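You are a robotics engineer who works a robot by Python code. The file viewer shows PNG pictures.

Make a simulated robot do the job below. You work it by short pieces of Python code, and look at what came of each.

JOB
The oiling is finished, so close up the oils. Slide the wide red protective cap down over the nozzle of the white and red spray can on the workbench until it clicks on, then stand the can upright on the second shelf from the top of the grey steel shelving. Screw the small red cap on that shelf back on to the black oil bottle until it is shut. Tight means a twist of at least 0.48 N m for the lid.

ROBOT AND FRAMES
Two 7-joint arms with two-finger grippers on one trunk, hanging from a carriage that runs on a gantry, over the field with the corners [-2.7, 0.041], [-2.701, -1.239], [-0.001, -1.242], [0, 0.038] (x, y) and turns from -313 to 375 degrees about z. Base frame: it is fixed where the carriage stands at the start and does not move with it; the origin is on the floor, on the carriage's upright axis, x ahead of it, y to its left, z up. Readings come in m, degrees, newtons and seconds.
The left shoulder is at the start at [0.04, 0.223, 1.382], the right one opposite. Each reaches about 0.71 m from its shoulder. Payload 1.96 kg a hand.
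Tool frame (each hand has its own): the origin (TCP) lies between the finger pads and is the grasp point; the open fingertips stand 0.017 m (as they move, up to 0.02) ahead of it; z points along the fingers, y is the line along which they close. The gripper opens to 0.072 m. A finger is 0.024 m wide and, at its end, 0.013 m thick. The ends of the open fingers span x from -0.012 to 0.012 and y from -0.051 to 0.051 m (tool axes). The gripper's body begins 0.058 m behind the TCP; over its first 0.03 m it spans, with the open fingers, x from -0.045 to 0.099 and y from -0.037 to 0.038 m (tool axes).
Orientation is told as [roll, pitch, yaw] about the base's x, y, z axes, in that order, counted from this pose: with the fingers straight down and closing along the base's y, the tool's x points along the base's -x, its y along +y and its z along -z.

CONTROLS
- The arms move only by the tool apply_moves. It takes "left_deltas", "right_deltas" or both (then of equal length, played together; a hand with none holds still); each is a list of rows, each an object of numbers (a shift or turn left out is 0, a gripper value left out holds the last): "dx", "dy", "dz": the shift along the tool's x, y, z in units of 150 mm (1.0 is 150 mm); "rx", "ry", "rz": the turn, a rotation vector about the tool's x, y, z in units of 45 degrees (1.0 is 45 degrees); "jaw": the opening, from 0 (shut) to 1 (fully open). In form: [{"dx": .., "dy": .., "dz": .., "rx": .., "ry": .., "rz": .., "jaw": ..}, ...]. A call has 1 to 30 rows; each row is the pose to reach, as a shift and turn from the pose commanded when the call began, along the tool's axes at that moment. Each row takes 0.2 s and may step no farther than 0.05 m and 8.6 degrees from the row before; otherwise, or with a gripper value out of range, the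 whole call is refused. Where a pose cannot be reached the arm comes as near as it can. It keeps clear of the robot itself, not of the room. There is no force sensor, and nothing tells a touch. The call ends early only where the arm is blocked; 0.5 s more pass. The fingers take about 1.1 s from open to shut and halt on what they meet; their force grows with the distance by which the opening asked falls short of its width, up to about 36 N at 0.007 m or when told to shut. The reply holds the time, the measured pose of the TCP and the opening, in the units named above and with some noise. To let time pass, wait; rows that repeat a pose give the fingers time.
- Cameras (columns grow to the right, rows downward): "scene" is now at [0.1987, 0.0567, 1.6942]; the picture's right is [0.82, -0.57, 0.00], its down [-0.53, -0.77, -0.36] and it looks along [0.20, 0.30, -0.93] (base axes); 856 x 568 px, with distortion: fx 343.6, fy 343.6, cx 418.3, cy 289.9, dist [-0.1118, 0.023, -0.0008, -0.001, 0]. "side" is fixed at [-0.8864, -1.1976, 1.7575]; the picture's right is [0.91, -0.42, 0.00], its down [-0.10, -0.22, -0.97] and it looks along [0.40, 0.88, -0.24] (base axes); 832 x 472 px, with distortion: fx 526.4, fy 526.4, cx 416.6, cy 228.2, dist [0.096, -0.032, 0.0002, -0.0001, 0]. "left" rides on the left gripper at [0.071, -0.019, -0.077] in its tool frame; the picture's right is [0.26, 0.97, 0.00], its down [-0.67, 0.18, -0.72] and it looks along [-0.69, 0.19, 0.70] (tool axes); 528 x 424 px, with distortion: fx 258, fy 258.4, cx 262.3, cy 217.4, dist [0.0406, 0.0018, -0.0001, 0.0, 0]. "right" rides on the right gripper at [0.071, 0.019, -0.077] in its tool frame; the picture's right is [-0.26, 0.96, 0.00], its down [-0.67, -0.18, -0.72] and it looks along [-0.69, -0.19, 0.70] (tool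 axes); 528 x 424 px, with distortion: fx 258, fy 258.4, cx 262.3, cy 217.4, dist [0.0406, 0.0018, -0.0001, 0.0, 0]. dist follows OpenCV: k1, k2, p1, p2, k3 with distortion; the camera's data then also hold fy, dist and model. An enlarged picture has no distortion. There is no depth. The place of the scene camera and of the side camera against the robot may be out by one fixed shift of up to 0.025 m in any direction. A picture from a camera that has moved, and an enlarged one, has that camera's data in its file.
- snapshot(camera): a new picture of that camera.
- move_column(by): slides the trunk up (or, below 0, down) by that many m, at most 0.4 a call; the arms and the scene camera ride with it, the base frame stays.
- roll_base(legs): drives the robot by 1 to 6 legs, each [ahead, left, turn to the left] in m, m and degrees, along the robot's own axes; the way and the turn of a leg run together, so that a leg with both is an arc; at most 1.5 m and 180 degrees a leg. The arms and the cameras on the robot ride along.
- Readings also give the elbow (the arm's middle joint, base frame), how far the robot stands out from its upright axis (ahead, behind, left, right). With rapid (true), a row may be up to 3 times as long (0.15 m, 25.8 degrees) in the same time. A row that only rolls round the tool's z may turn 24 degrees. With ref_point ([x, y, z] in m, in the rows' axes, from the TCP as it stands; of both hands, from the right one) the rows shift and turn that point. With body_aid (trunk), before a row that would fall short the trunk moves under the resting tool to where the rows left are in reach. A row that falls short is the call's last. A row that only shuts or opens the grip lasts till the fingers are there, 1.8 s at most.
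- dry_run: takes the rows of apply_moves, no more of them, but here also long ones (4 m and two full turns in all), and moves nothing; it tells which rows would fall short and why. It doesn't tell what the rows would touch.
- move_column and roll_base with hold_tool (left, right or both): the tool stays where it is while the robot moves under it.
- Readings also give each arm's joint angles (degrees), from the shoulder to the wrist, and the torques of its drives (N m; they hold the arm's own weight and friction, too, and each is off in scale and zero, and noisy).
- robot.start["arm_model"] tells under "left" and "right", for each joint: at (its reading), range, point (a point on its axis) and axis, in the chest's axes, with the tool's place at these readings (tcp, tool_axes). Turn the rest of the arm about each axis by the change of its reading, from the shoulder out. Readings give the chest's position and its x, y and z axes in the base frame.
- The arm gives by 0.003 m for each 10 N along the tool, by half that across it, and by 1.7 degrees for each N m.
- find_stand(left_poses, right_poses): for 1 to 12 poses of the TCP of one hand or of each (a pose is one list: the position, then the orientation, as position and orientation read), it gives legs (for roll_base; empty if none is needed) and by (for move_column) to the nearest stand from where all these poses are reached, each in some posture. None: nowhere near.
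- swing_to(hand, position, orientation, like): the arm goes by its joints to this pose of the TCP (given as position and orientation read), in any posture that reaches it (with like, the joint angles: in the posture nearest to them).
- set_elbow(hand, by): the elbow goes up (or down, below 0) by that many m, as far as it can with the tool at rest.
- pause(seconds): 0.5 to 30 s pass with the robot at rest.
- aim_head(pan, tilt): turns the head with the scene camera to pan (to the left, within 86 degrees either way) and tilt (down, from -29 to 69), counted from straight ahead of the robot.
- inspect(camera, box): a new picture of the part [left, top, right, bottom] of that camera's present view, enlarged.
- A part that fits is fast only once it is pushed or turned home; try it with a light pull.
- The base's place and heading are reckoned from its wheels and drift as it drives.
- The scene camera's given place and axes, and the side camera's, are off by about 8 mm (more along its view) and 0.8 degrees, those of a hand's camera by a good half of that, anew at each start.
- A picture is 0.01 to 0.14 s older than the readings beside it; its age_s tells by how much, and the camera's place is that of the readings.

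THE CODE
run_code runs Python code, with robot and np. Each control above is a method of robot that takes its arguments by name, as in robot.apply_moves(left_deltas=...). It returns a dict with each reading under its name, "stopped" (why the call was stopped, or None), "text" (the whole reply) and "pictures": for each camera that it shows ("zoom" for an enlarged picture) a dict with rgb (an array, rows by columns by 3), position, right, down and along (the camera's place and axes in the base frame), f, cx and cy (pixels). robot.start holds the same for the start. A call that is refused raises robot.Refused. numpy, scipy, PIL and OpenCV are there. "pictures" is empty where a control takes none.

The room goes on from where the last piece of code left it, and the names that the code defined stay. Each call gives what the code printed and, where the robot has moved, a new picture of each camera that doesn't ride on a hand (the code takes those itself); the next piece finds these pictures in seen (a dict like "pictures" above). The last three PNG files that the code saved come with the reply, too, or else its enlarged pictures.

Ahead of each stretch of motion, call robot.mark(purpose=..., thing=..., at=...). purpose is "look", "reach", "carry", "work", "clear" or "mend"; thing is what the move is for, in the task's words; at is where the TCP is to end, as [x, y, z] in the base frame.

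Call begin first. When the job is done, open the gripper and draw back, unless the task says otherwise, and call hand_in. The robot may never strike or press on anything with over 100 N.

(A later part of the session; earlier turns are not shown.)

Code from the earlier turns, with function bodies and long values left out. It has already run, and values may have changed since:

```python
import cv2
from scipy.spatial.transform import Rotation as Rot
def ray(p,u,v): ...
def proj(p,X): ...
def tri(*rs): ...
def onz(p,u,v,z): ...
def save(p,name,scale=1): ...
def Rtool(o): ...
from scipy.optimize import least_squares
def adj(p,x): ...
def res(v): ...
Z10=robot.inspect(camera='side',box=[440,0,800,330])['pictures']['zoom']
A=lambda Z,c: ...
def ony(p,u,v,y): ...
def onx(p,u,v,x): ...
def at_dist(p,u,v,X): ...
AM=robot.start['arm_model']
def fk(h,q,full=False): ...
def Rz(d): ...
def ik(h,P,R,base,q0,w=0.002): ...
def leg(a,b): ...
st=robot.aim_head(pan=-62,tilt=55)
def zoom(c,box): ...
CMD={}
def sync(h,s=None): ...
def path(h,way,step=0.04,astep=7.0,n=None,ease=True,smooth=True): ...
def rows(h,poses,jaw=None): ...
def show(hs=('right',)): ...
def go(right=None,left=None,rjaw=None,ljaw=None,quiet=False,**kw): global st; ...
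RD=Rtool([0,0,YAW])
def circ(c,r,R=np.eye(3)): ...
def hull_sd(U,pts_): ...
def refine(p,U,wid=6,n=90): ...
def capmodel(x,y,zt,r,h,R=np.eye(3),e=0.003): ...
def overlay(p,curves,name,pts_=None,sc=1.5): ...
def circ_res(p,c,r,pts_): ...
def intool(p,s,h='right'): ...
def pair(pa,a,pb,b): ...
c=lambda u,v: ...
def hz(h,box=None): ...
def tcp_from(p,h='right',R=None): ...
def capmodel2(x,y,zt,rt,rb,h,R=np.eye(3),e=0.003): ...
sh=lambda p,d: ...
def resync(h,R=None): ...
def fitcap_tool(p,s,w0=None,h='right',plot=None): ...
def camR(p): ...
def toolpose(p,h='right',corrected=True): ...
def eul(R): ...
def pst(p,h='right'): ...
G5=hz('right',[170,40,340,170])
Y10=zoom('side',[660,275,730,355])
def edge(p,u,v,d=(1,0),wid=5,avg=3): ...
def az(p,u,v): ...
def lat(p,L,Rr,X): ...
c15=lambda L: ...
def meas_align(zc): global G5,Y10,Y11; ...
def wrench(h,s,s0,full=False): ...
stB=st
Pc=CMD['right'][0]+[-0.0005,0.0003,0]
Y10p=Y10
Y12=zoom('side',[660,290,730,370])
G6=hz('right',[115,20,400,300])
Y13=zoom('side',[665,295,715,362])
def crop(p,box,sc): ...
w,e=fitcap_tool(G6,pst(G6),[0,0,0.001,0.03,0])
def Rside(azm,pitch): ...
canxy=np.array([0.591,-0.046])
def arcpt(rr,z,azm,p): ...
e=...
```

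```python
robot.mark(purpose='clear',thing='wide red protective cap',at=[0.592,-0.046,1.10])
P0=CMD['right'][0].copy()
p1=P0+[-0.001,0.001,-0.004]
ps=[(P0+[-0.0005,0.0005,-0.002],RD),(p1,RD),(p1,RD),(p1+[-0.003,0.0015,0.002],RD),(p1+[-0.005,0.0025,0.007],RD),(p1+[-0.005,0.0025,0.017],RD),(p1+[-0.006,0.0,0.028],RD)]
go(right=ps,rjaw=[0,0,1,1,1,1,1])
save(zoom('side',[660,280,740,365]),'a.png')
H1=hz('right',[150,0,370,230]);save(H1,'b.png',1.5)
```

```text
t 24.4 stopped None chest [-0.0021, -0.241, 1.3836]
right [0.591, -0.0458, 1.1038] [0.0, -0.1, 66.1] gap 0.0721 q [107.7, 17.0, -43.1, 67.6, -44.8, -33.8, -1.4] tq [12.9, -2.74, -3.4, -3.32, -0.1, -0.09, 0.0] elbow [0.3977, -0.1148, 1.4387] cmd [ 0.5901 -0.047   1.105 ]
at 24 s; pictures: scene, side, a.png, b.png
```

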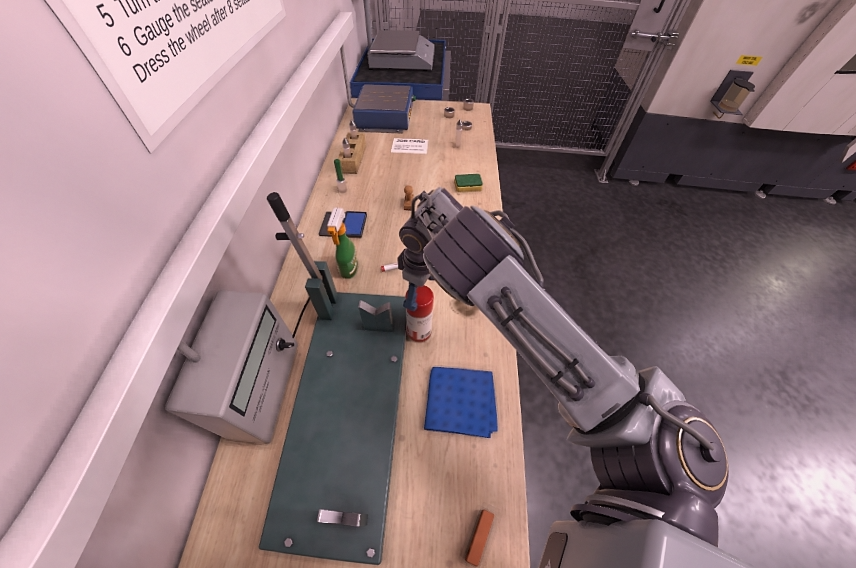

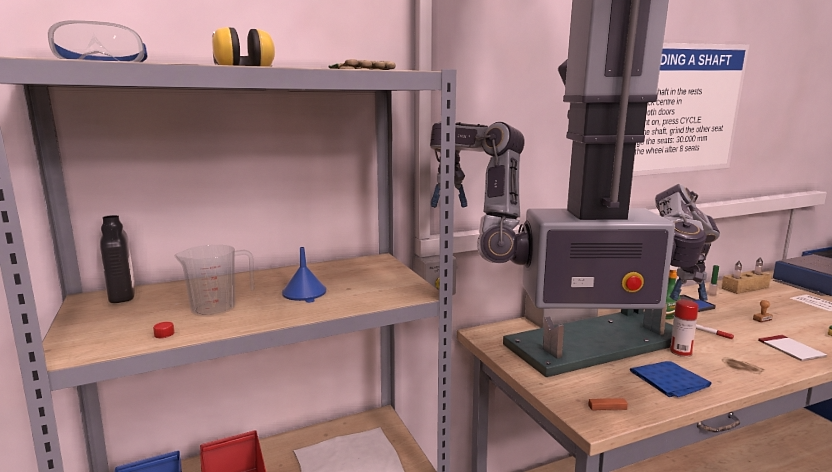

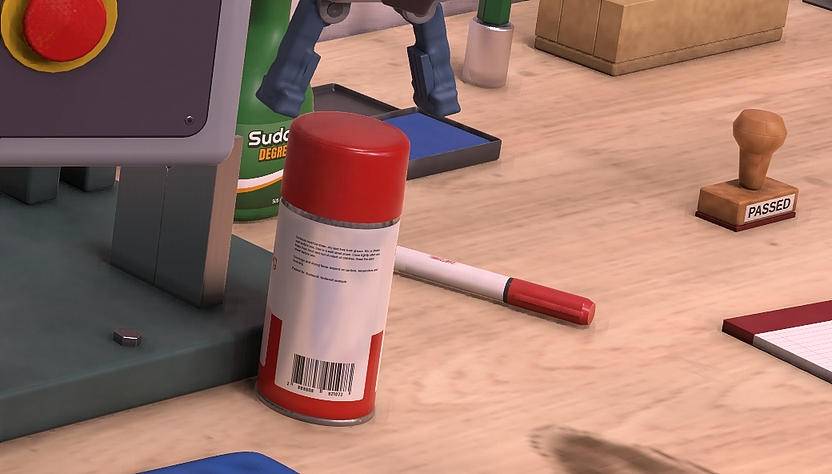

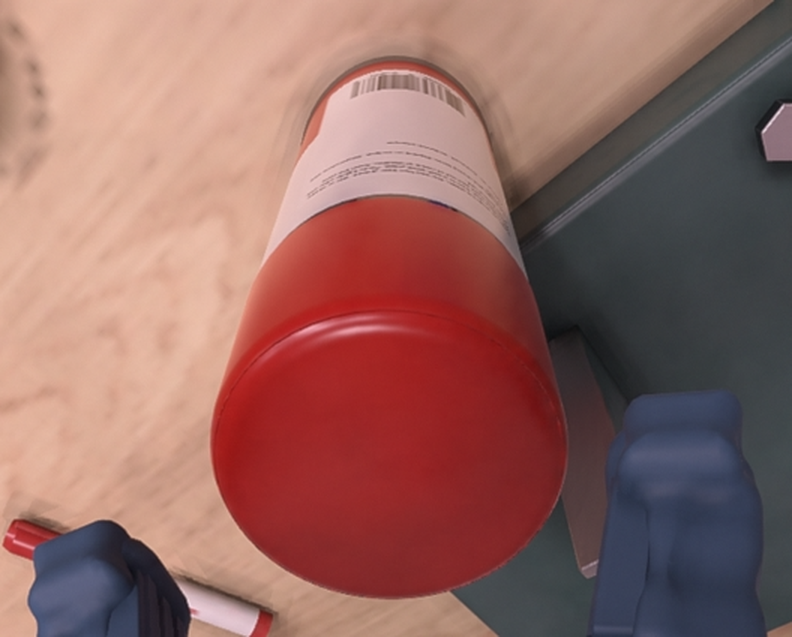

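```python
def canmodel(x,y,zt,R=np.eye(3)):
    return np.vstack([capmodel2(x,y,zt,0.0312,0.0322,0.044,R),circ(np.array([x,y,zt])-R[:,2]*0.174,0.0322,R)])
w=np.array([0.592,-0.046,1.075])
for it in range(4):
    E=refine(H1,proj(H1,canmodel(*w)),10 if it==0 else 4,n=140)
    s=least_squares(lambda w:hull_sd(proj(H1,canmodel(*w)),E),w,loss='cauchy',x_scale=1e-3);w=s.x
print(w,np.median(np.abs(s.fun)),pst(H1))
canxy=w[:2].copy();AZ=40
CMD['right']=(np.array(st['right_position']),RD)
robot.mark(purpose='reach',thing='white and red spray can',at=list(arcpt(0.012,1.004,AZ,78)[0]))
way=[arcpt(0.04,1.11,(66*3+AZ)/4,18),arcpt(0.08,1.075,(66+AZ)/2,45),arcpt(0.087,1.035,AZ,68),arcpt(0.072,1.017,AZ,78)]
pp=path('right',way,astep=7.3);print(len(pp))
go(right=pp)
H2=hz('right');save(H2,'b.png',1.5);save(zoom('side',[640,270,760,385]),'a.png');save(zoom('scene',[375,260,490,375]),'c.png')
```

```text
[ 0.5929 -0.0462  1.0751] 0.5388670821811772 {'right_position': array([ 0.5922, -0.0495,  1.1043]), 'right_orientation': array([ 0.0388, -0.1421, 66.2098])}
13
t 27.7 stopped None chest [-0.0028, -0.2434, 1.384]
right [0.5378, -0.0943, 1.017] [-1.1, -78.1, 41.0] gap 0.0721 q [71.5, 21.5, -21.5, 89.4, -69.9, 96.2, -40.7] tq [8.85, 1.95, -2.09, -0.05, -0.52, 0.67, 0.05] elbow [0.4041, -0.1399, 1.2833] cmd [ 0.5378 -0.0925  1.017 ]
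at 28 s; pictures: scene, side, b.png, a.png, c.png
```

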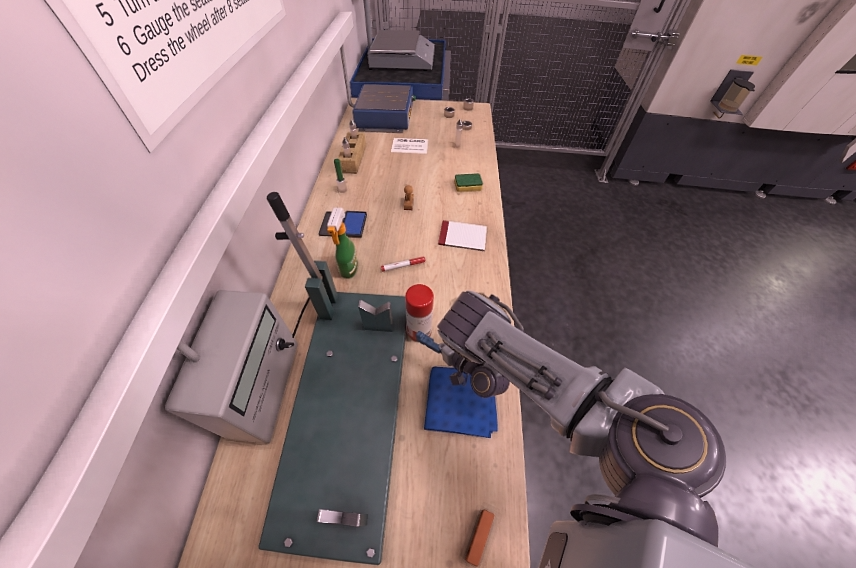

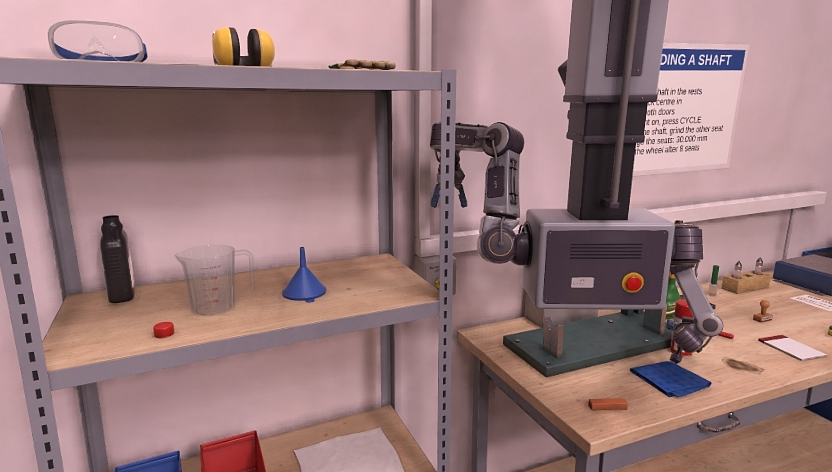

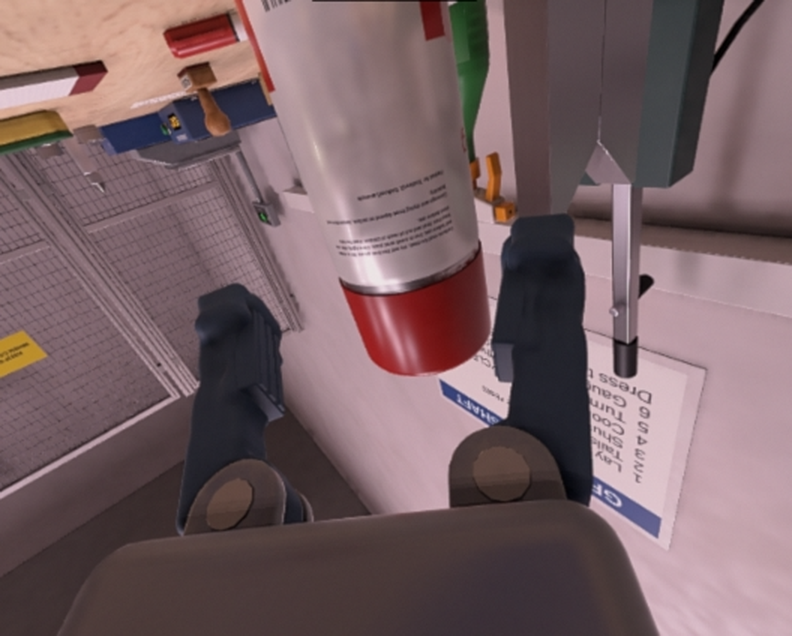

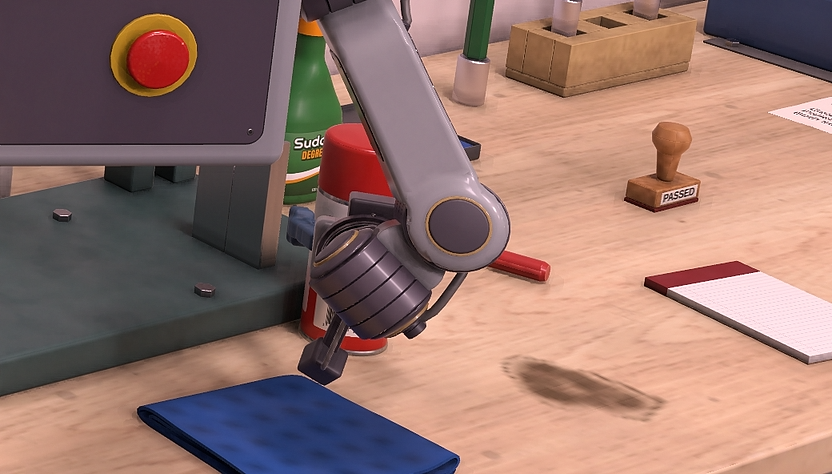

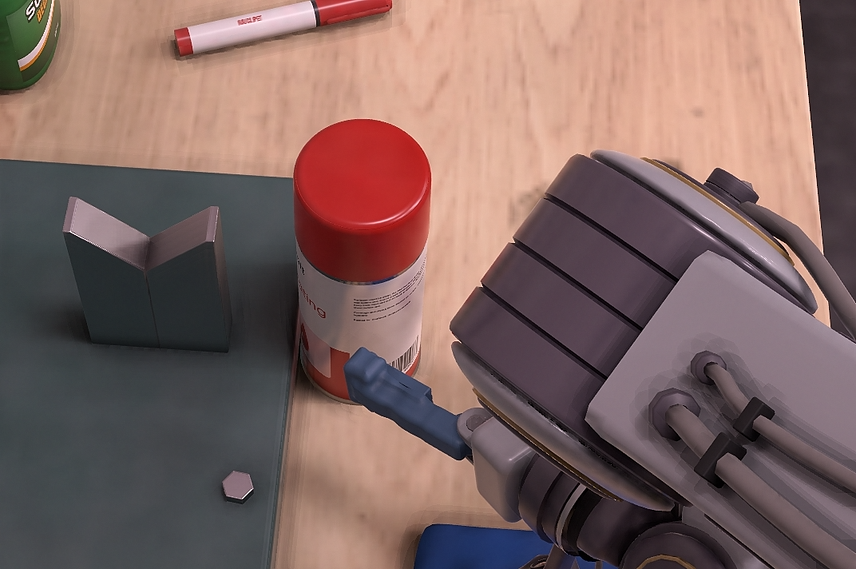

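```python
H3=hz('right',[150,20,345,262])
w=np.r_[canxy,1.075]
for it in range(4):
    E=refine(H3,proj(H3,canmodel(*w)),12 if it==0 else 4,n=300)
    s=least_squares(lambda w:hull_sd(proj(H3,canmodel(*w)),E),w,loss='cauchy',x_scale=1e-3);w=s.x
print(w,np.median(np.abs(s.fun)),len(E));overlay(H3,[canmodel(*w)],'a.png',E)
Pn,Rn=toolpose(H3);print(Pn,st['right_position'],Rn.T@(np.r_[w[:2],1.002]-Pn),np.degrees(Rot.from_matrix(Rn@Rside(40,78).T).as_rotvec()))
```

```text
[ 0.5939 -0.0447  1.078 ] 0.2639934875291914 147
[ 0.5396 -0.0931  1.0179] [0.5378, -0.0943, 1.017] [0.0005 0.0024 0.0744] [-0.1133 -0.1705 -0.0677]
at 28 s; pictures: a.png
```

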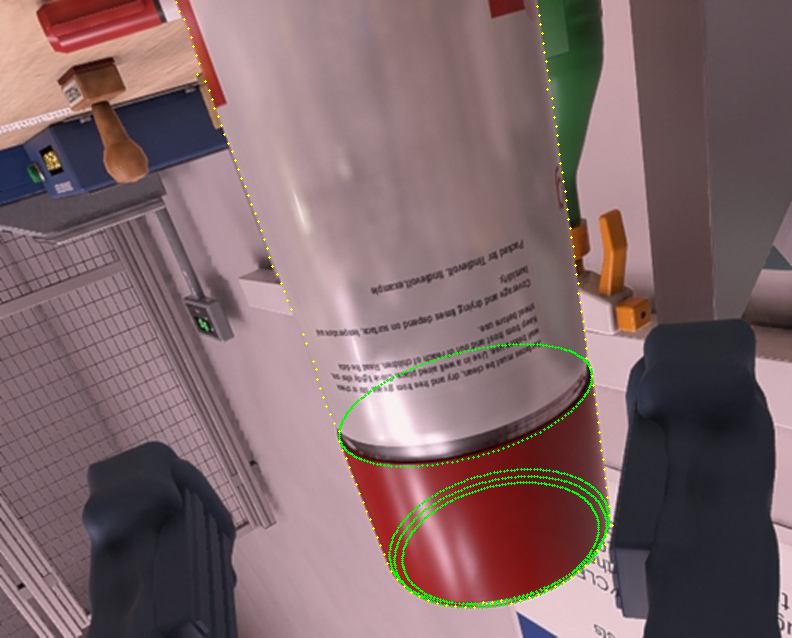

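```python
canxy=w[:2].copy();RS=Rside(40,78)
Pg=arcpt(0.010,1.004,40,78)[0]+RS@[0,0.0008,0]
CMD['right']=(Pn,RS)
mid=Pn*0.55+Pg*0.45+RS@[0,0.0015,0]
go(right=path('right',[(mid,RS),(Pg,RS)],step=0.02))
print('err',RS.T@(np.array(st['right_position'])-Pg))
go(right=[CMD['right']],rjaw=0.0);stC=st
H4=hz('right');save(H4,'b.png',1.5);save(zoom('scene',[375,260,490,375]),'c.png')
```

```text
t 29.2 stopped None chest [-0.0028, -0.2435, 1.384]
right [0.5845, -0.0507, 1.0047] [-0.9, -78.2, 40.8] gap 0.0721 q [72.0, 37.8, 2.5, 76.0, -50.5, 74.3, -43.3] tq [9.29, 2.1, 0.34, -1.16, -0.79, 0.64, 0.03] elbow [0.4398, -0.1865, 1.2926] cmd [ 0.5857 -0.0505  1.004 ]
err [-0.0005  0.0006 -0.0012]
t 30.4 stopped None chest [-0.0028, -0.2435, 1.384]
right [0.5849, -0.0509, 1.0048] [-0.1, -78.1, 40.2] gap 0.0672 q [72.1, 37.9, 2.5, 76.0, -50.5, 74.2, -43.2] tq [8.78, 1.64, 0.03, -1.57, -0.85, 0.7, -0.02] elbow [0.4382, -0.1873, 1.2934] cmd [ 0.5857 -0.0505  1.004 ]
at 30 s; pictures: scene, side, b.png, c.png
```

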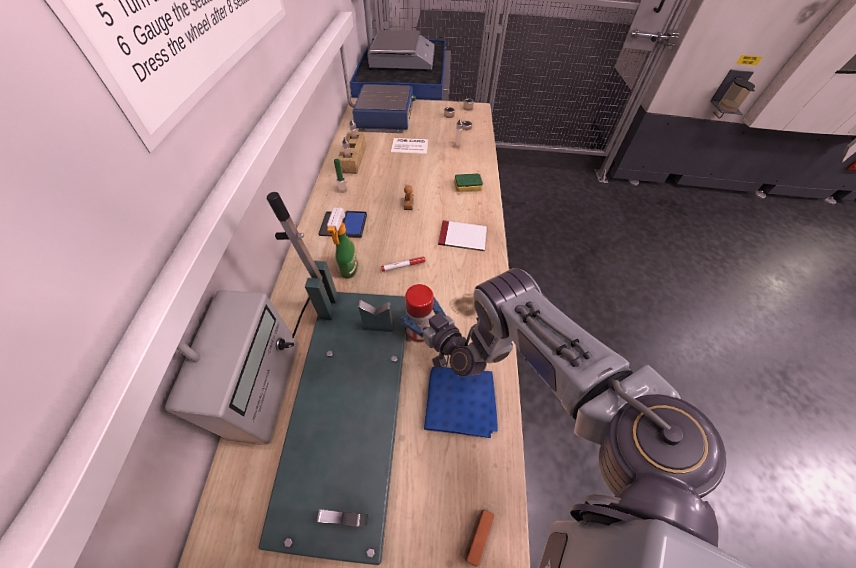

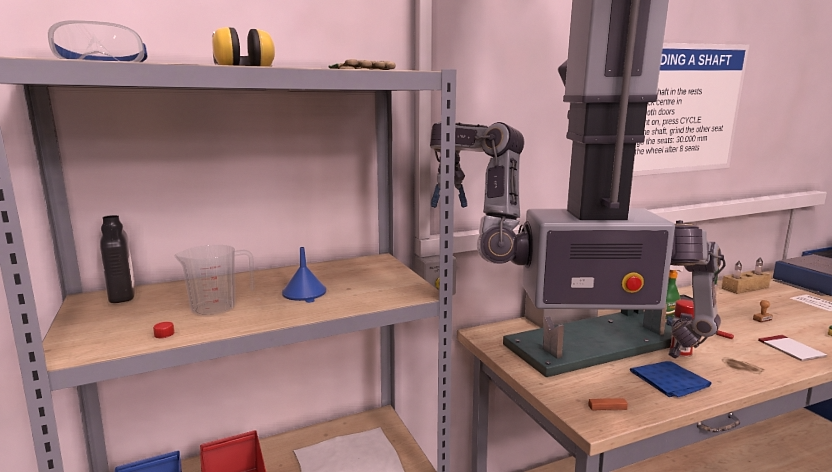

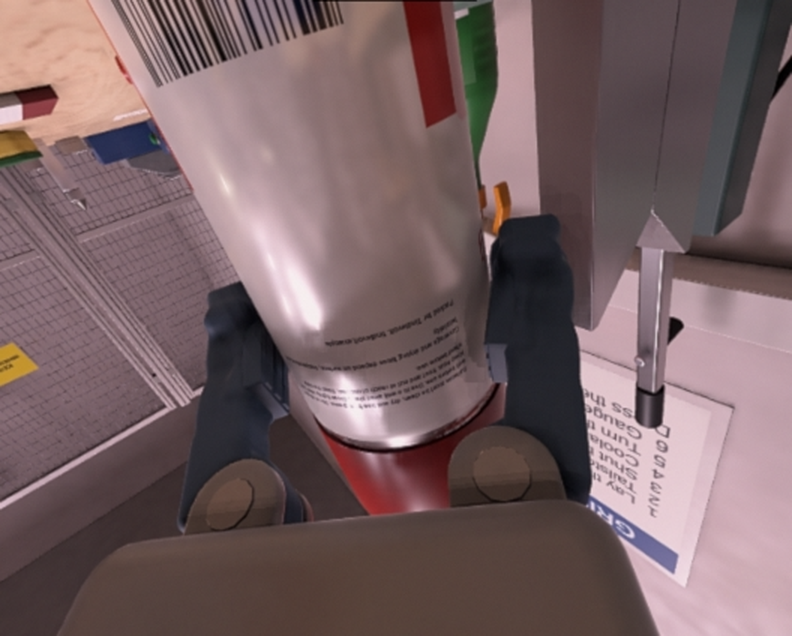

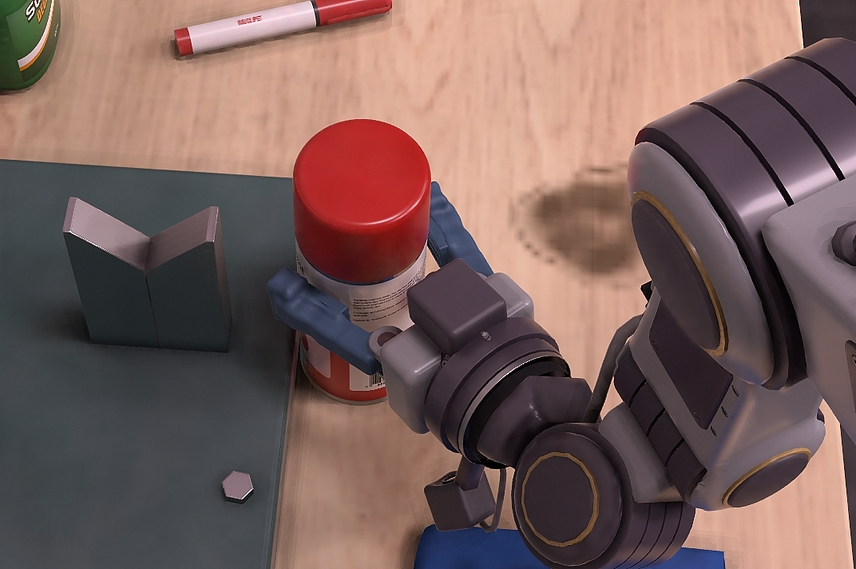

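```python
robot.mark(purpose='carry',thing='white and red spray can to the second shelf from the top',at=[-0.5,0.06,1.335])
H4=hz('right',[100,0,400,350])
P0=CMD['right'][0].copy()
go(right=[(P0+d,RS) for d in ([0,0,0.003],[0,-0.001,0.008],[0,-0.003,0.013],[0,-0.004,0.017])])
print(wrench('right',st,stC))
H5=hz('right',[100,0,400,350])
save(np.hstack([H4['rgb'],H5['rgb']]),'a.png');save(zoom('scene',[375,260,490,375]),'c.png')
def fitcan_tool(p,w0):
    T=intool(p,pst(p));Rb=RS.T
    mod=lambda w:canmodel(w[0],w[1],w[2],Rot.from_rotvec([0,w[3],w[4]]).as_matrix()@Rb);w=np.array(w0)
    for it in range(3):
        E=refine(T,proj(T,mod(w)),6,n=600)
        s=least_squares(lambda w:hull_sd(proj(T,mod(w)),E),w,loss='cauchy',x_scale=[1e-3]*3+[.02]*2);w=s.x
    return w
def flow(a,b,box):
    g=lambda p:cv2.cvtColor(p['rgb'],cv2.COLOR_RGB2GRAY).astype(np.float32)[box[1]:box[3],box[0]:box[2]]
    return cv2.phaseCorrelate(g(a),g(b))
print(flow(H4,H5,(170,245,370,350)),flow(H4,H5,(100,0,260,70)))
```

```text
t 31.9 stopped None chest [-0.003, -0.2435, 1.384]
right [0.5835, -0.0556, 1.0214] [-0.6, -78.0, 40.5] gap 0.0672 q [76.4, 37.5, -2.8, 80.7, -54.6, 75.7, -45.0] tq [10.31, 2.02, -0.28, -1.58, -1.09, 0.99, -0.01] elbow [0.4423, -0.1819, 1.3097] cmd [ 0.5857 -0.0545  1.021 ]
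[-1.0147 -0.7098  3.097 ]
((0.038580160481600956, -0.01121390143285339), 0.9416579903496636) ((0.0337744221174745, 0.057804100771129185), 0.927233189675543)
at 32 s; pictures: scene, side, a.png, c.png
```

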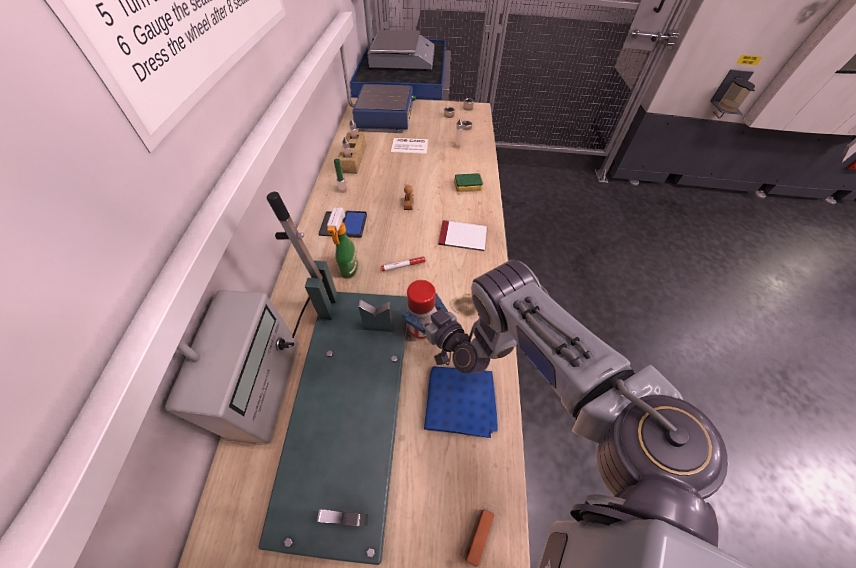

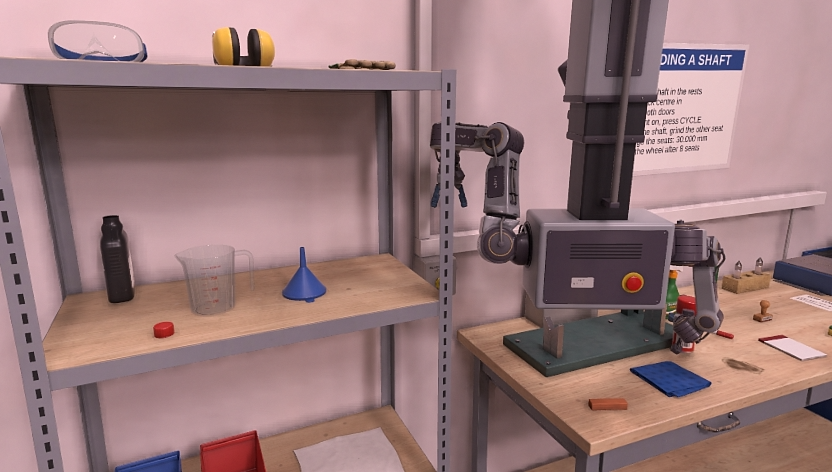

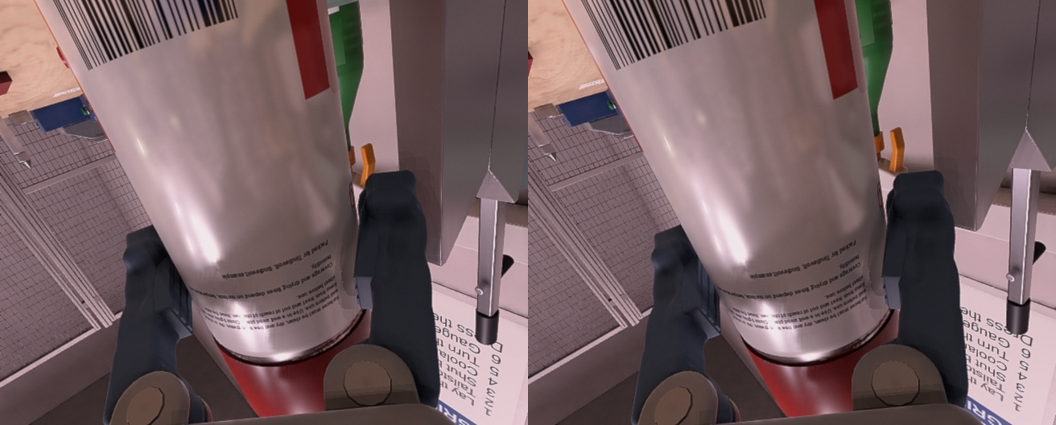

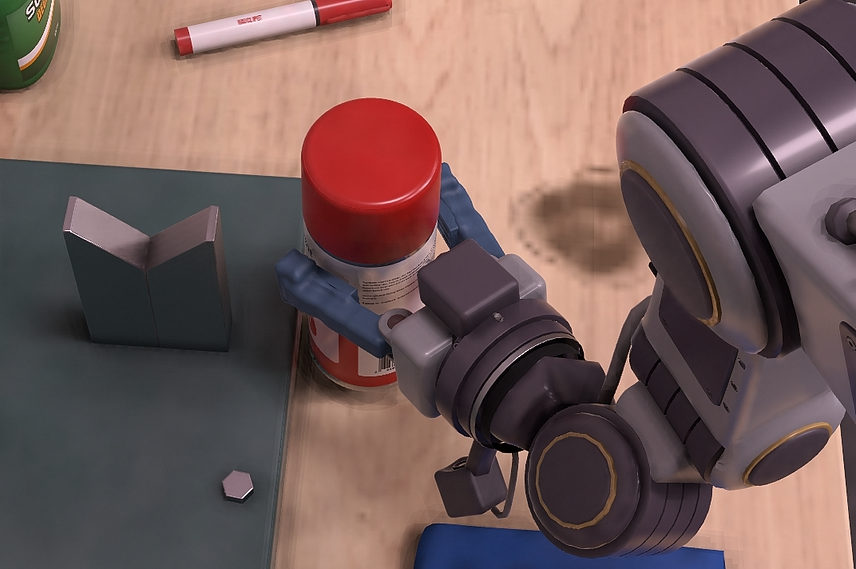

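```python
def r2w(xy,z,s=None):
    s=s or st;x,y,h=s['robot x, y, heading'];return np.r_[np.array(s['chest position'][:2])+Rz(h)[:2,:2]@xy,z]
Pcar=r2w([0.47,-0.35],1.285);print(Pcar)
way=[(np.array([0.575,-0.06,1.09]),Rside(41,78)),(np.array([0.55,-0.04,1.19]),Rside(44,78)),(Pcar,Rside(46.3,78))]
q=st['right_joint angles'];base=(*st['chest position'][:2],66.3,st['chest position'][2])
for P,R in path('right',way):
    q,e,ea,J=ik('right',P,R,base,q);print(P,q.round(0),round(e,4),round(ea,1),J[3].round(2))
print(robot.dry_run(right_deltas=rows('right',path('right',way)))['text'])
F=(-0.83,-0.36,90,1.484)
for n,P,R in [('place',(-0.48,0.11,1.335),Rside(70,78)),('back',(-0.505,0.04,1.35),Rside(70,78)),('mid',(-0.6,-0.02,1.40),Rside(90,45)),('mid2',(-0.8,-0.03,1.38),Rside(110,10)),('scap',(-0.953,0.03,1.25),Rside(120,0)),('neck',(-0.95,0.02,1.475),Rside(120,0))]:
    q,e,ea,J=ik('right',P,R,F,q);print(n,q.round(0),round(e,4),round(ea,1),J[3].round(2))
q=st['left_joint angles']
for n,P,R in [('a',(-1.1,0.0,1.47),Rside(90,30)),('b',(-1.06,0.05,1.42),Rside(90,60)),('c',(-1.05,0.1,1.39),Rside(90,80)),('bottle',(-1.05,0.30,1.35),Rside(87,85)),('front',(-0.96,0.01,1.35),Rside(70,85))]:
    q,e,ea,J=ik('left',P,R,F,q);print(n,q.round(0),round(e,4),round(ea,1),J[3].round(2))
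```

```text
[0.5064 0.0462 1.285 ]
[ 0.5823 -0.0563  1.0432] [ 82.  36.  -9.  86. -60.  77. -47.] 0.0 0.0 [ 0.44 -0.17  1.33]
[ 0.577  -0.0574  1.0742] [ 88.  31. -19.  94. -68.  80. -49.] 0.0 0.0 [ 0.44 -0.16  1.35]
[ 0.5698 -0.0551  1.1091] [ 93.  24. -29. 102. -76.  84. -48.] 0.0 0.0 [ 0.42 -0.13  1.37]
[ 0.5616 -0.0493  1.1436] [ 97.  15. -39. 110. -82.  85. -45.] 0.0 0.0 [ 0.39 -0.1   1.39]
[ 0.5525 -0.0398  1.1766] [102.   9. -44. 116. -84.  84. -44.] 0.0 0.0 [ 0.37 -0.09  1.42]
[ 0.5422 -0.0236  1.2057] [116.  14. -37. 122. -74.  77. -48.] 0.0 0.0 [ 0.38 -0.12  1.47]
[ 0.5308 -0.0021  1.2318] [133.  28. -23. 126. -48.  71. -49.] 0.0 0.0 [ 0.41 -0.18  1.52]
[0.5199 0.0195 1.2556] [143.  43.  -9. 128. -20.  68. -48.] 0.0 0.0 [ 0.44 -0.25  1.52]
[0.5116 0.0358 1.2736] [145.  53.   6. 128.   1.  66. -46.] 0.0 0.0 [ 0.45 -0.28  1.5 ]
[0.5064 0.0462 1.285 ] [143.  58.  17. 127.  15.  66. -41.] 0.0 0.0 [ 0.46 -0.28  1.48]
every row is in reach
place [134.  40.   3. 123.  -5.  71. -34.] 0.0 0.0 [-0.44 -0.16  1.61]
back [142.  35.  -3. 142.  -2.  83. -27.] 0.0 0.0 [-0.46 -0.17  1.63]
mid [131.  59.  80. 144.  84.   7.  -5.] 0.0211 4.7 [-0.4  -0.2   1.58]
mid2 [123.  13.  86. 111.  79. -21. -10.] 0.0 0.0 [-0.58 -0.1   1.62]
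scap [100. -23.  73.  54.  72. -19. -41.] 0.0171 5.9 [-0.73 -0.09  1.52]
neck [148. -23.  43.  63.  11. -75.   6.] 0.0157 5.5 [-0.73 -0.18  1.67]
a [170. -23. -42. 126. -49. -25.  -2.] 0.0112 3.1 [-0.97 -0.26  1.72]
b [166. -23. -19. 143. -30.  33.  -1.] 0.0 0.0 [-0.96 -0.24  1.71]
c [145.   2.   3. 135.   3.  69.  -0.] 0.0 0.0 [-1.06 -0.15  1.68]
bottle [112.  -0.  -3.  72.  -6.  45.  -1.] 0.0 0.0 [-1.05 -0.07  1.56]
front [101.  31.  55. 144.  84. 103.  19.] 0.0057 0.7 [-1.17 -0.09  1.51]
at 32 s; pictures: scene, side
```

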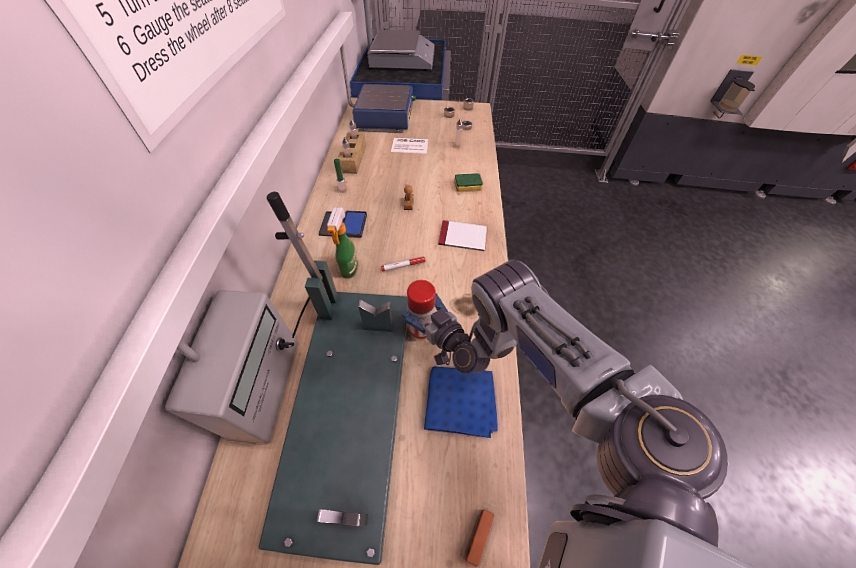

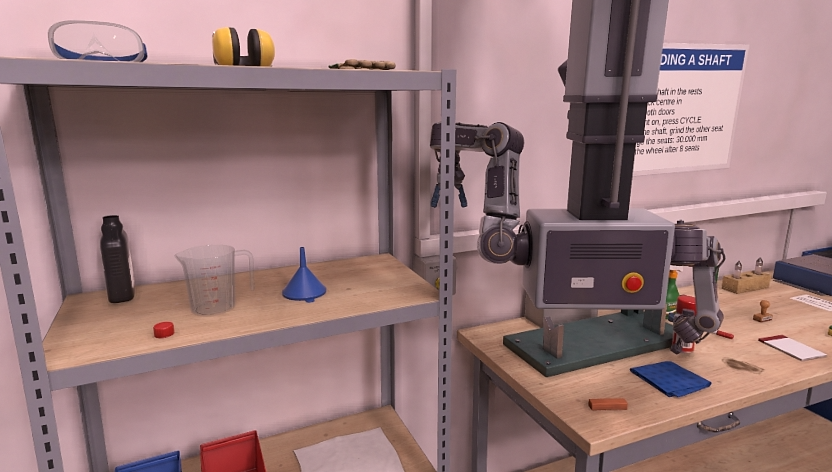

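```python
def margin(h,q):
    lo,hi=np.array(AM[h]['range']).T;return np.min(np.minimum(q-lo,hi-q))
def ikbest(h,P,R,base,seeds,minm=6):
    x,y,hd,cz=base;B=Rz(hd);p=B.T@(np.array(P)-[x,y,cz]);Rl=B.T@R
    lo,hi=np.array(AM[h]['range']).T;mid=(lo+hi)/2;half=(hi-lo)/2;best=None
    def r(q):
        a,b=fk(h,q);return np.r_[(a-p)*100,Rot.from_matrix(b@Rl.T).as_rotvec()*20,0.15*np.maximum(0,25-np.minimum(q-lo,hi-q))/25]
    for q0 in seeds:
        s=least_squares(r,np.clip(q0,lo+1,hi-1),bounds=(lo,hi),max_nfev=40);a,b,J,_=fk(h,s.x,True);e=np.linalg.norm(a-p)
        m=margin(h,s.x) if e<0.002 else -e*1000
        if best is None or m>best[0]:best=(m,s.x,(B@J.T).T+[x,y,cz])
    return best
import time;t0=time.time()
for cz in (1.40,1.49):
    print('chest',cz,'right: margin at neck (z 1.475) / at small cap (z 1.25); columns left=-0.12..0.08')
    for a in (0.33,0.38,0.43,0.48):
        print(a,[(int(ikbest('right',(a,l,1.475),Rside(20,0),(0,0,0,cz),[[150,0,0,70,0,-70,0]])[0]),int(ikbest('right',(a,l,1.25),Rside(20,0),(0,0,0,cz),[[110,0,40,70,40,-30,0]])[0])) for l in (-0.12,-0.07,-0.02,0.03,0.08)])
print(time.time()-t0)
for azm in (0,-25):
    print('left az',azm)
    for a in (0.38,0.43,0.48):
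        print(a,[int(ikbest('left',(a,l,1.35),Rside(azm,82),(0,0,0,1.49),[[130,0,0,110,0,60,0],[60,40,60,110,40,20,0]])[0]) for l in (-0.12,-0.07,-0.02,0.03,0.08)])
print(time.time()-t0)
print(proj(A(Z10,1),[[0.16,0,1.76],[0.16,0,1.68],[0.1987,0.0567,1.694]]),seen['scene']['position'])
```

```text
chest 1.4 right: margin at neck (z 1.475) / at small cap (z 1.25); columns left=-0.12..0.08
0.33 [(0, 24), (0, 27), (4, 24), (9, 16), (3, 5)]
0.38 [(8, 24), (12, 29), (13, 22), (8, 12), (0, 0)]
0.43 [(20, 26), (16, 24), (10, 16), (2, 4), (-16, -9)]
0.48 [(16, 24), (11, 16), (-4, 6), (-17, -4), (-34, -20)]
chest 1.49 right: margin at neck (z 1.475) / at small cap (z 1.25); columns left=-0.12..0.08
0.33 [(14, 24), (17, 24), (19, 24), (14, 14), (3, 3)]
0.38 [(17, 34), (15, 27), (16, 22), (7, 11), (0, 0)]
0.43 [(19, 26), (16, 24), (9, 16), (2, 4), (-10, -10)]
0.48 [(15, 24), (10, 17), (6, 6), (0, -6), (-22, -22)]
10.178487062454224
left az 0
0.38 [5, 3, 2, 3, 6]
0.43 [12, 13, 13, 14, 16]
0.48 [11, 22, 23, 24, 27]
left az -25
0.38 [21, 24, 16, 8, 3]
0.43 [24, 26, 23, 18, 14]
0.48 [24, 27, 34, 29, 25]
18.37325429916382
[[461.2785 123.7897]
 [458.0745 166.4015]
 [454.2854 157.8976]] [ 0.1536 -0.089   1.7146]
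at 32 s; pictures: none, as the robot has not moved
```

```python
way=[(np.array([0.592,-0.062,1.10]),Rside(38,78)),(np.array([0.615,-0.07,1.285]),Rside(30,78))]
pp=path('right',way,step=0.032)
print(robot.dry_run(right_deltas=rows('right',pp))['text'])
go(right=pp)
H6=hz('right',[100,0,400,350]);print('slip',flow(H4,H6,(170,245,370,350)),flow(H4,H6,(100,0,260,70)))
if st['stopped'] is None and abs(st['right_finger_gap']-0.0672)<0.001:
    st=robot.move_column(by=0.10);sync('left');sync('right');show(('left','right'))
```

```text
every row is in reach
t 34.5 stopped None chest [-0.003, -0.243, 1.3816]
right [0.6129, -0.0707, 1.2847] [-0.3, -77.9, 30.3] gap 0.0668 q [167.9, 49.4, -28.0, 125.9, -2.7, 60.4, -37.5] tq [7.75, -8.58, 5.4, -2.92, -1.1, 1.31, 0.05] elbow [0.4302, -0.3257, 1.532] cmd [ 0.615 -0.07   1.285]
slip ((-0.34371399366682454, -1.073254609461614), 0.6725452430159957) ((1.6767592690616198, -0.8288413715818592), 0.6572469618585375)
t 36.4 stopped None chest [-0.0028, -0.243, 1.4824]
left [-0.1607, 0.2004, 1.5311] [0.0, 0.1, 66.2] gap 0.0719 q [162.6, -8.6, -47.1, 91.2, -69.4, -70.3, 23.4] tq [5.49, -1.92, -1.45, -4.39, -0.17, -0.15, -0.01] elbow [-0.1357, -0.0366, 1.7243] cmd [-0.1607  0.2004  1.5311]
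right [0.6143, -0.0715, 1.3835] [-0.3, -77.9, 30.3] gap 0.0668 q [167.2, 48.8, -28.2, 125.9, -3.3, 60.5, -37.1] tq [7.83, -9.48, 5.37, -2.81, -1.13, 1.25, 0.06] elbow [0.4289, -0.3241, 1.6322] cmd [ 0.6143 -0.0715  1.3835]
at 36 s; pictures: scene, side, 104_zoom.png
```

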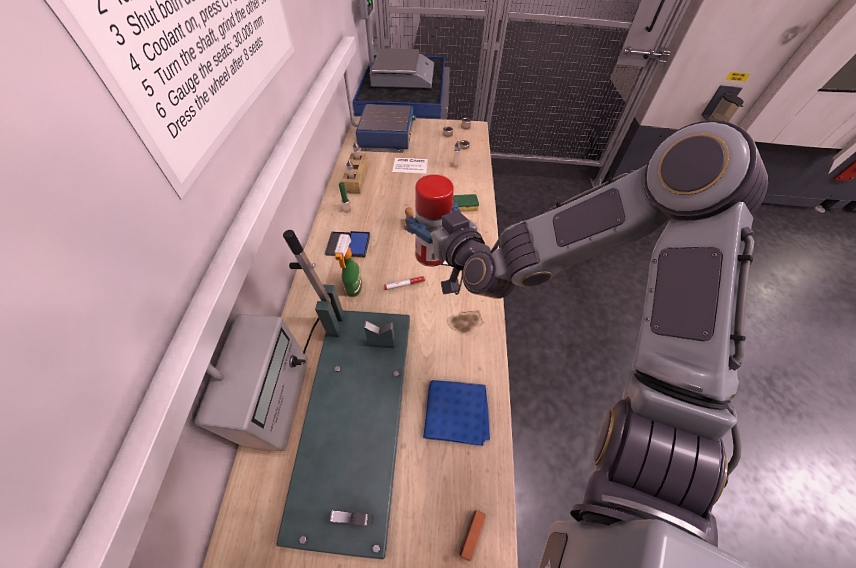

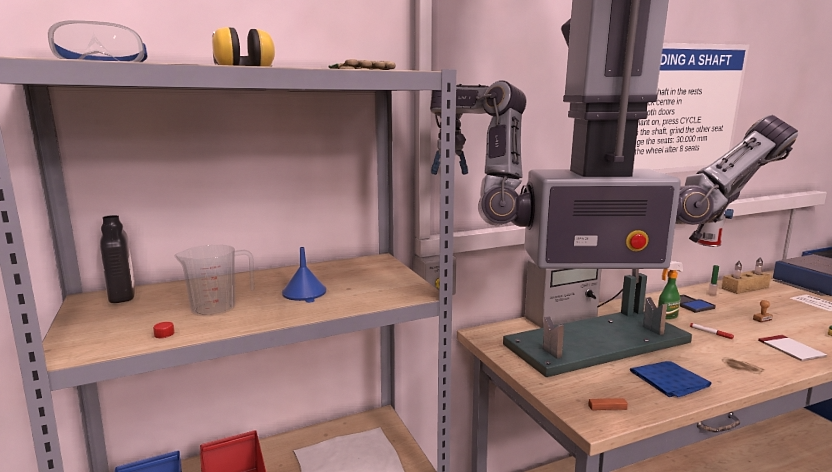

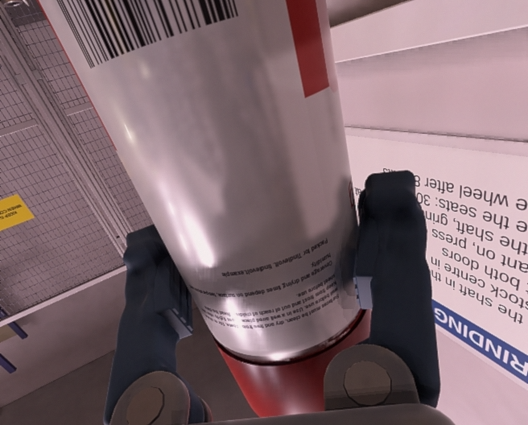

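```python
H7=hz('right',[100,0,400,350]);f1=flow(H6,H7,(170,245,370,350));print('slip',f1,flow(H6,H7,(100,0,260,70)))
if np.hypot(*f1[0])<0.7:
    b=st['robot x, y, heading']
    st=robot.roll_base(legs=[leg(b,[-0.005,-0.68,b[2]])]);sync('left');sync('right');show(('left','right'));print(st['robot x, y, heading'])
    H8=hz('right',[100,0,400,350]);print('slip',flow(H7,H8,(170,245,370,350)),flow(H7,H8,(100,0,260,70)))
```

```text
slip ((-0.10753277642383807, 0.06068272796017027), 0.9561677591888993) ((-0.3982552445896488, 0.19535914388237074), 0.9079414122634464)
t 39.1 stopped None chest [-0.007, -0.6809, 1.4815]
left [-0.1657, -0.236, 1.5325] [0.0, 0.1, 66.2] gap 0.0719 q [162.6, -8.5, -47.1, 91.1, -69.4, -70.3, 23.4] tq [5.18, -2.12, -1.18, -4.1, -0.19, -0.11, -0.02] elbow [-0.1407, -0.4717, 1.7245] cmd [-0.1657 -0.236   1.5325]
right [0.6082, -0.5103, 1.3844] [-0.4, -77.9, 30.2] gap 0.0668 q [167.3, 48.9, -28.1, 125.9, -3.0, 60.5, -37.0] tq [7.6, -8.92, 5.09, -3.14, -1.2, 1.2, 0.0] elbow [0.4257, -0.7557, 1.6344] cmd [ 0.6082 -0.5103  1.3844]
[-0.0089, -0.6828, 66.1]
slip ((0.05230516366964366, -0.050507370213566105), 0.9143784084143463) ((0.008718991809672616, -0.01669570638742357), 0.9257030606269836)
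at 39 s; pictures: scene, side, 107_zoom.png, 109_zoom.png
```

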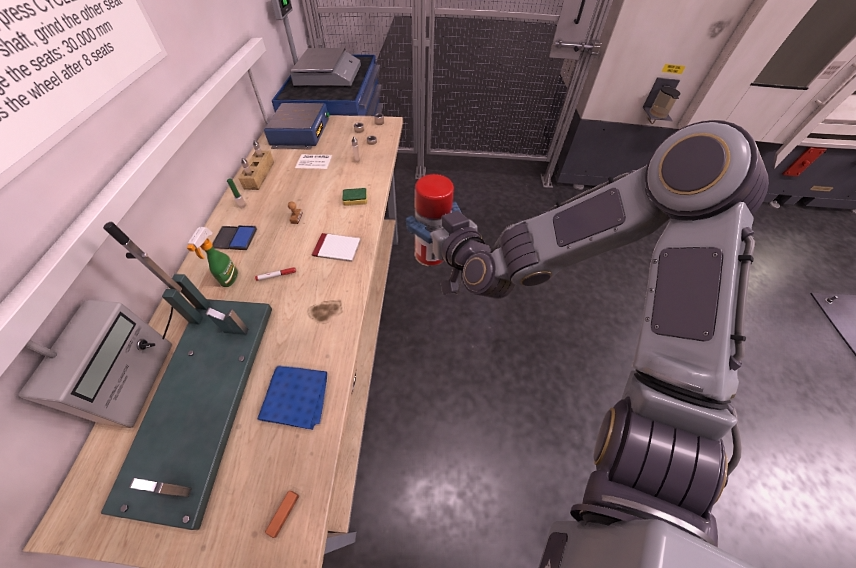

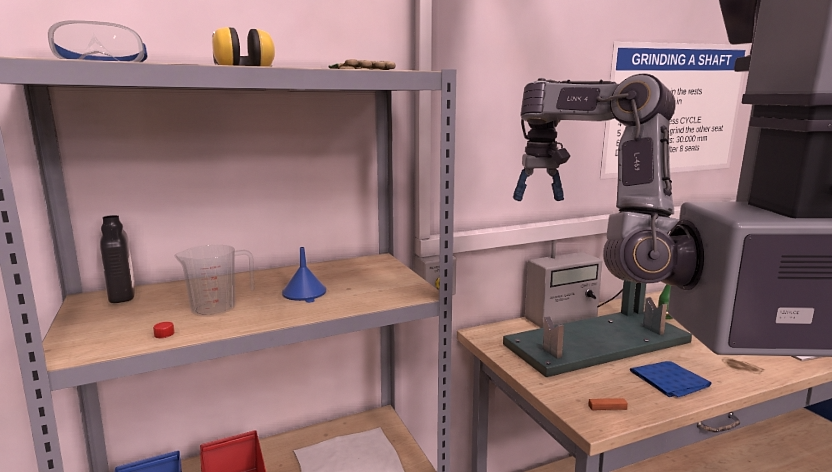

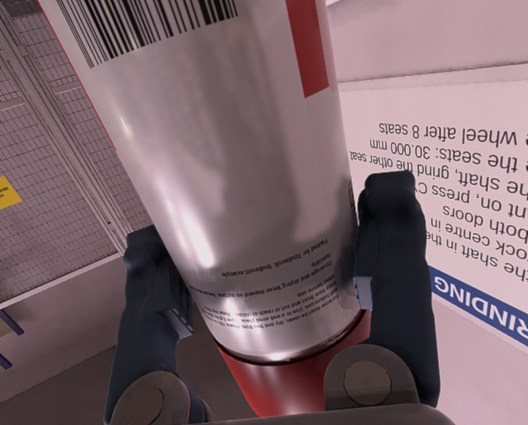

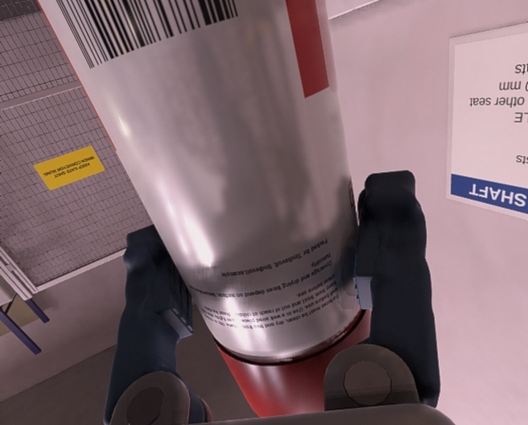

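```python
W1=zoom('side',[500,60,690,210]);stW=st;W2=zoom('side',[700,0,800,90]);SCw=seen['scene']
b=st['robot x, y, heading']
st=robot.roll_base(legs=[leg(b,[-0.84,-0.68,104])]);sync('left');sync('right');show(('left','right'));print(st['robot x, y, heading'])
st=robot.aim_head(pan=0,tilt=45);stD=st
H9=hz('right',[100,0,400,350]);print('slip',flow(H8,H9,(170,245,370,350)),flow(H8,H9,(100,0,260,70)))
L1=hz('left');save(W1,'a.png');save(W2,'b.png');save(L1,'c.png',1.5)
```

```text
t 43.7 stopped None chest [-0.8325, -0.6713, 1.4821]
left [-1.2243, -0.4123, 1.5304] [0.0, 0.0, 103.1] gap 0.0719 q [162.6, -8.5, -47.1, 91.1, -69.4, -70.4, 23.5] tq [5.47, -3.25, -1.64, -4.18, -0.06, -0.1, -0.1] elbow [-1.0636, -0.5874, 1.7242] cmd [-1.2243 -0.4123  1.5304]
right [-0.4409, -0.1661, 1.3838] [-0.2, -77.9, 67.0] gap 0.0668 q [167.4, 48.9, -28.1, 125.9, -3.1, 60.5, -37.0] tq [7.2, -9.48, 4.97, -3.18, -1.21, 1.18, -0.02] elbow [-0.4381, -0.4755, 1.6327] cmd [-0.4409 -0.1661  1.3838]
[-0.8321, -0.6723, 102.9]
slip ((0.0096118889549075, -0.12523826098949087), 0.5323730446674205) ((0.07308242274697818, 0.2519971085779673), 0.9405774268839094)
at 45 s; pictures: scene, side, a.png, b.png, c.png
```

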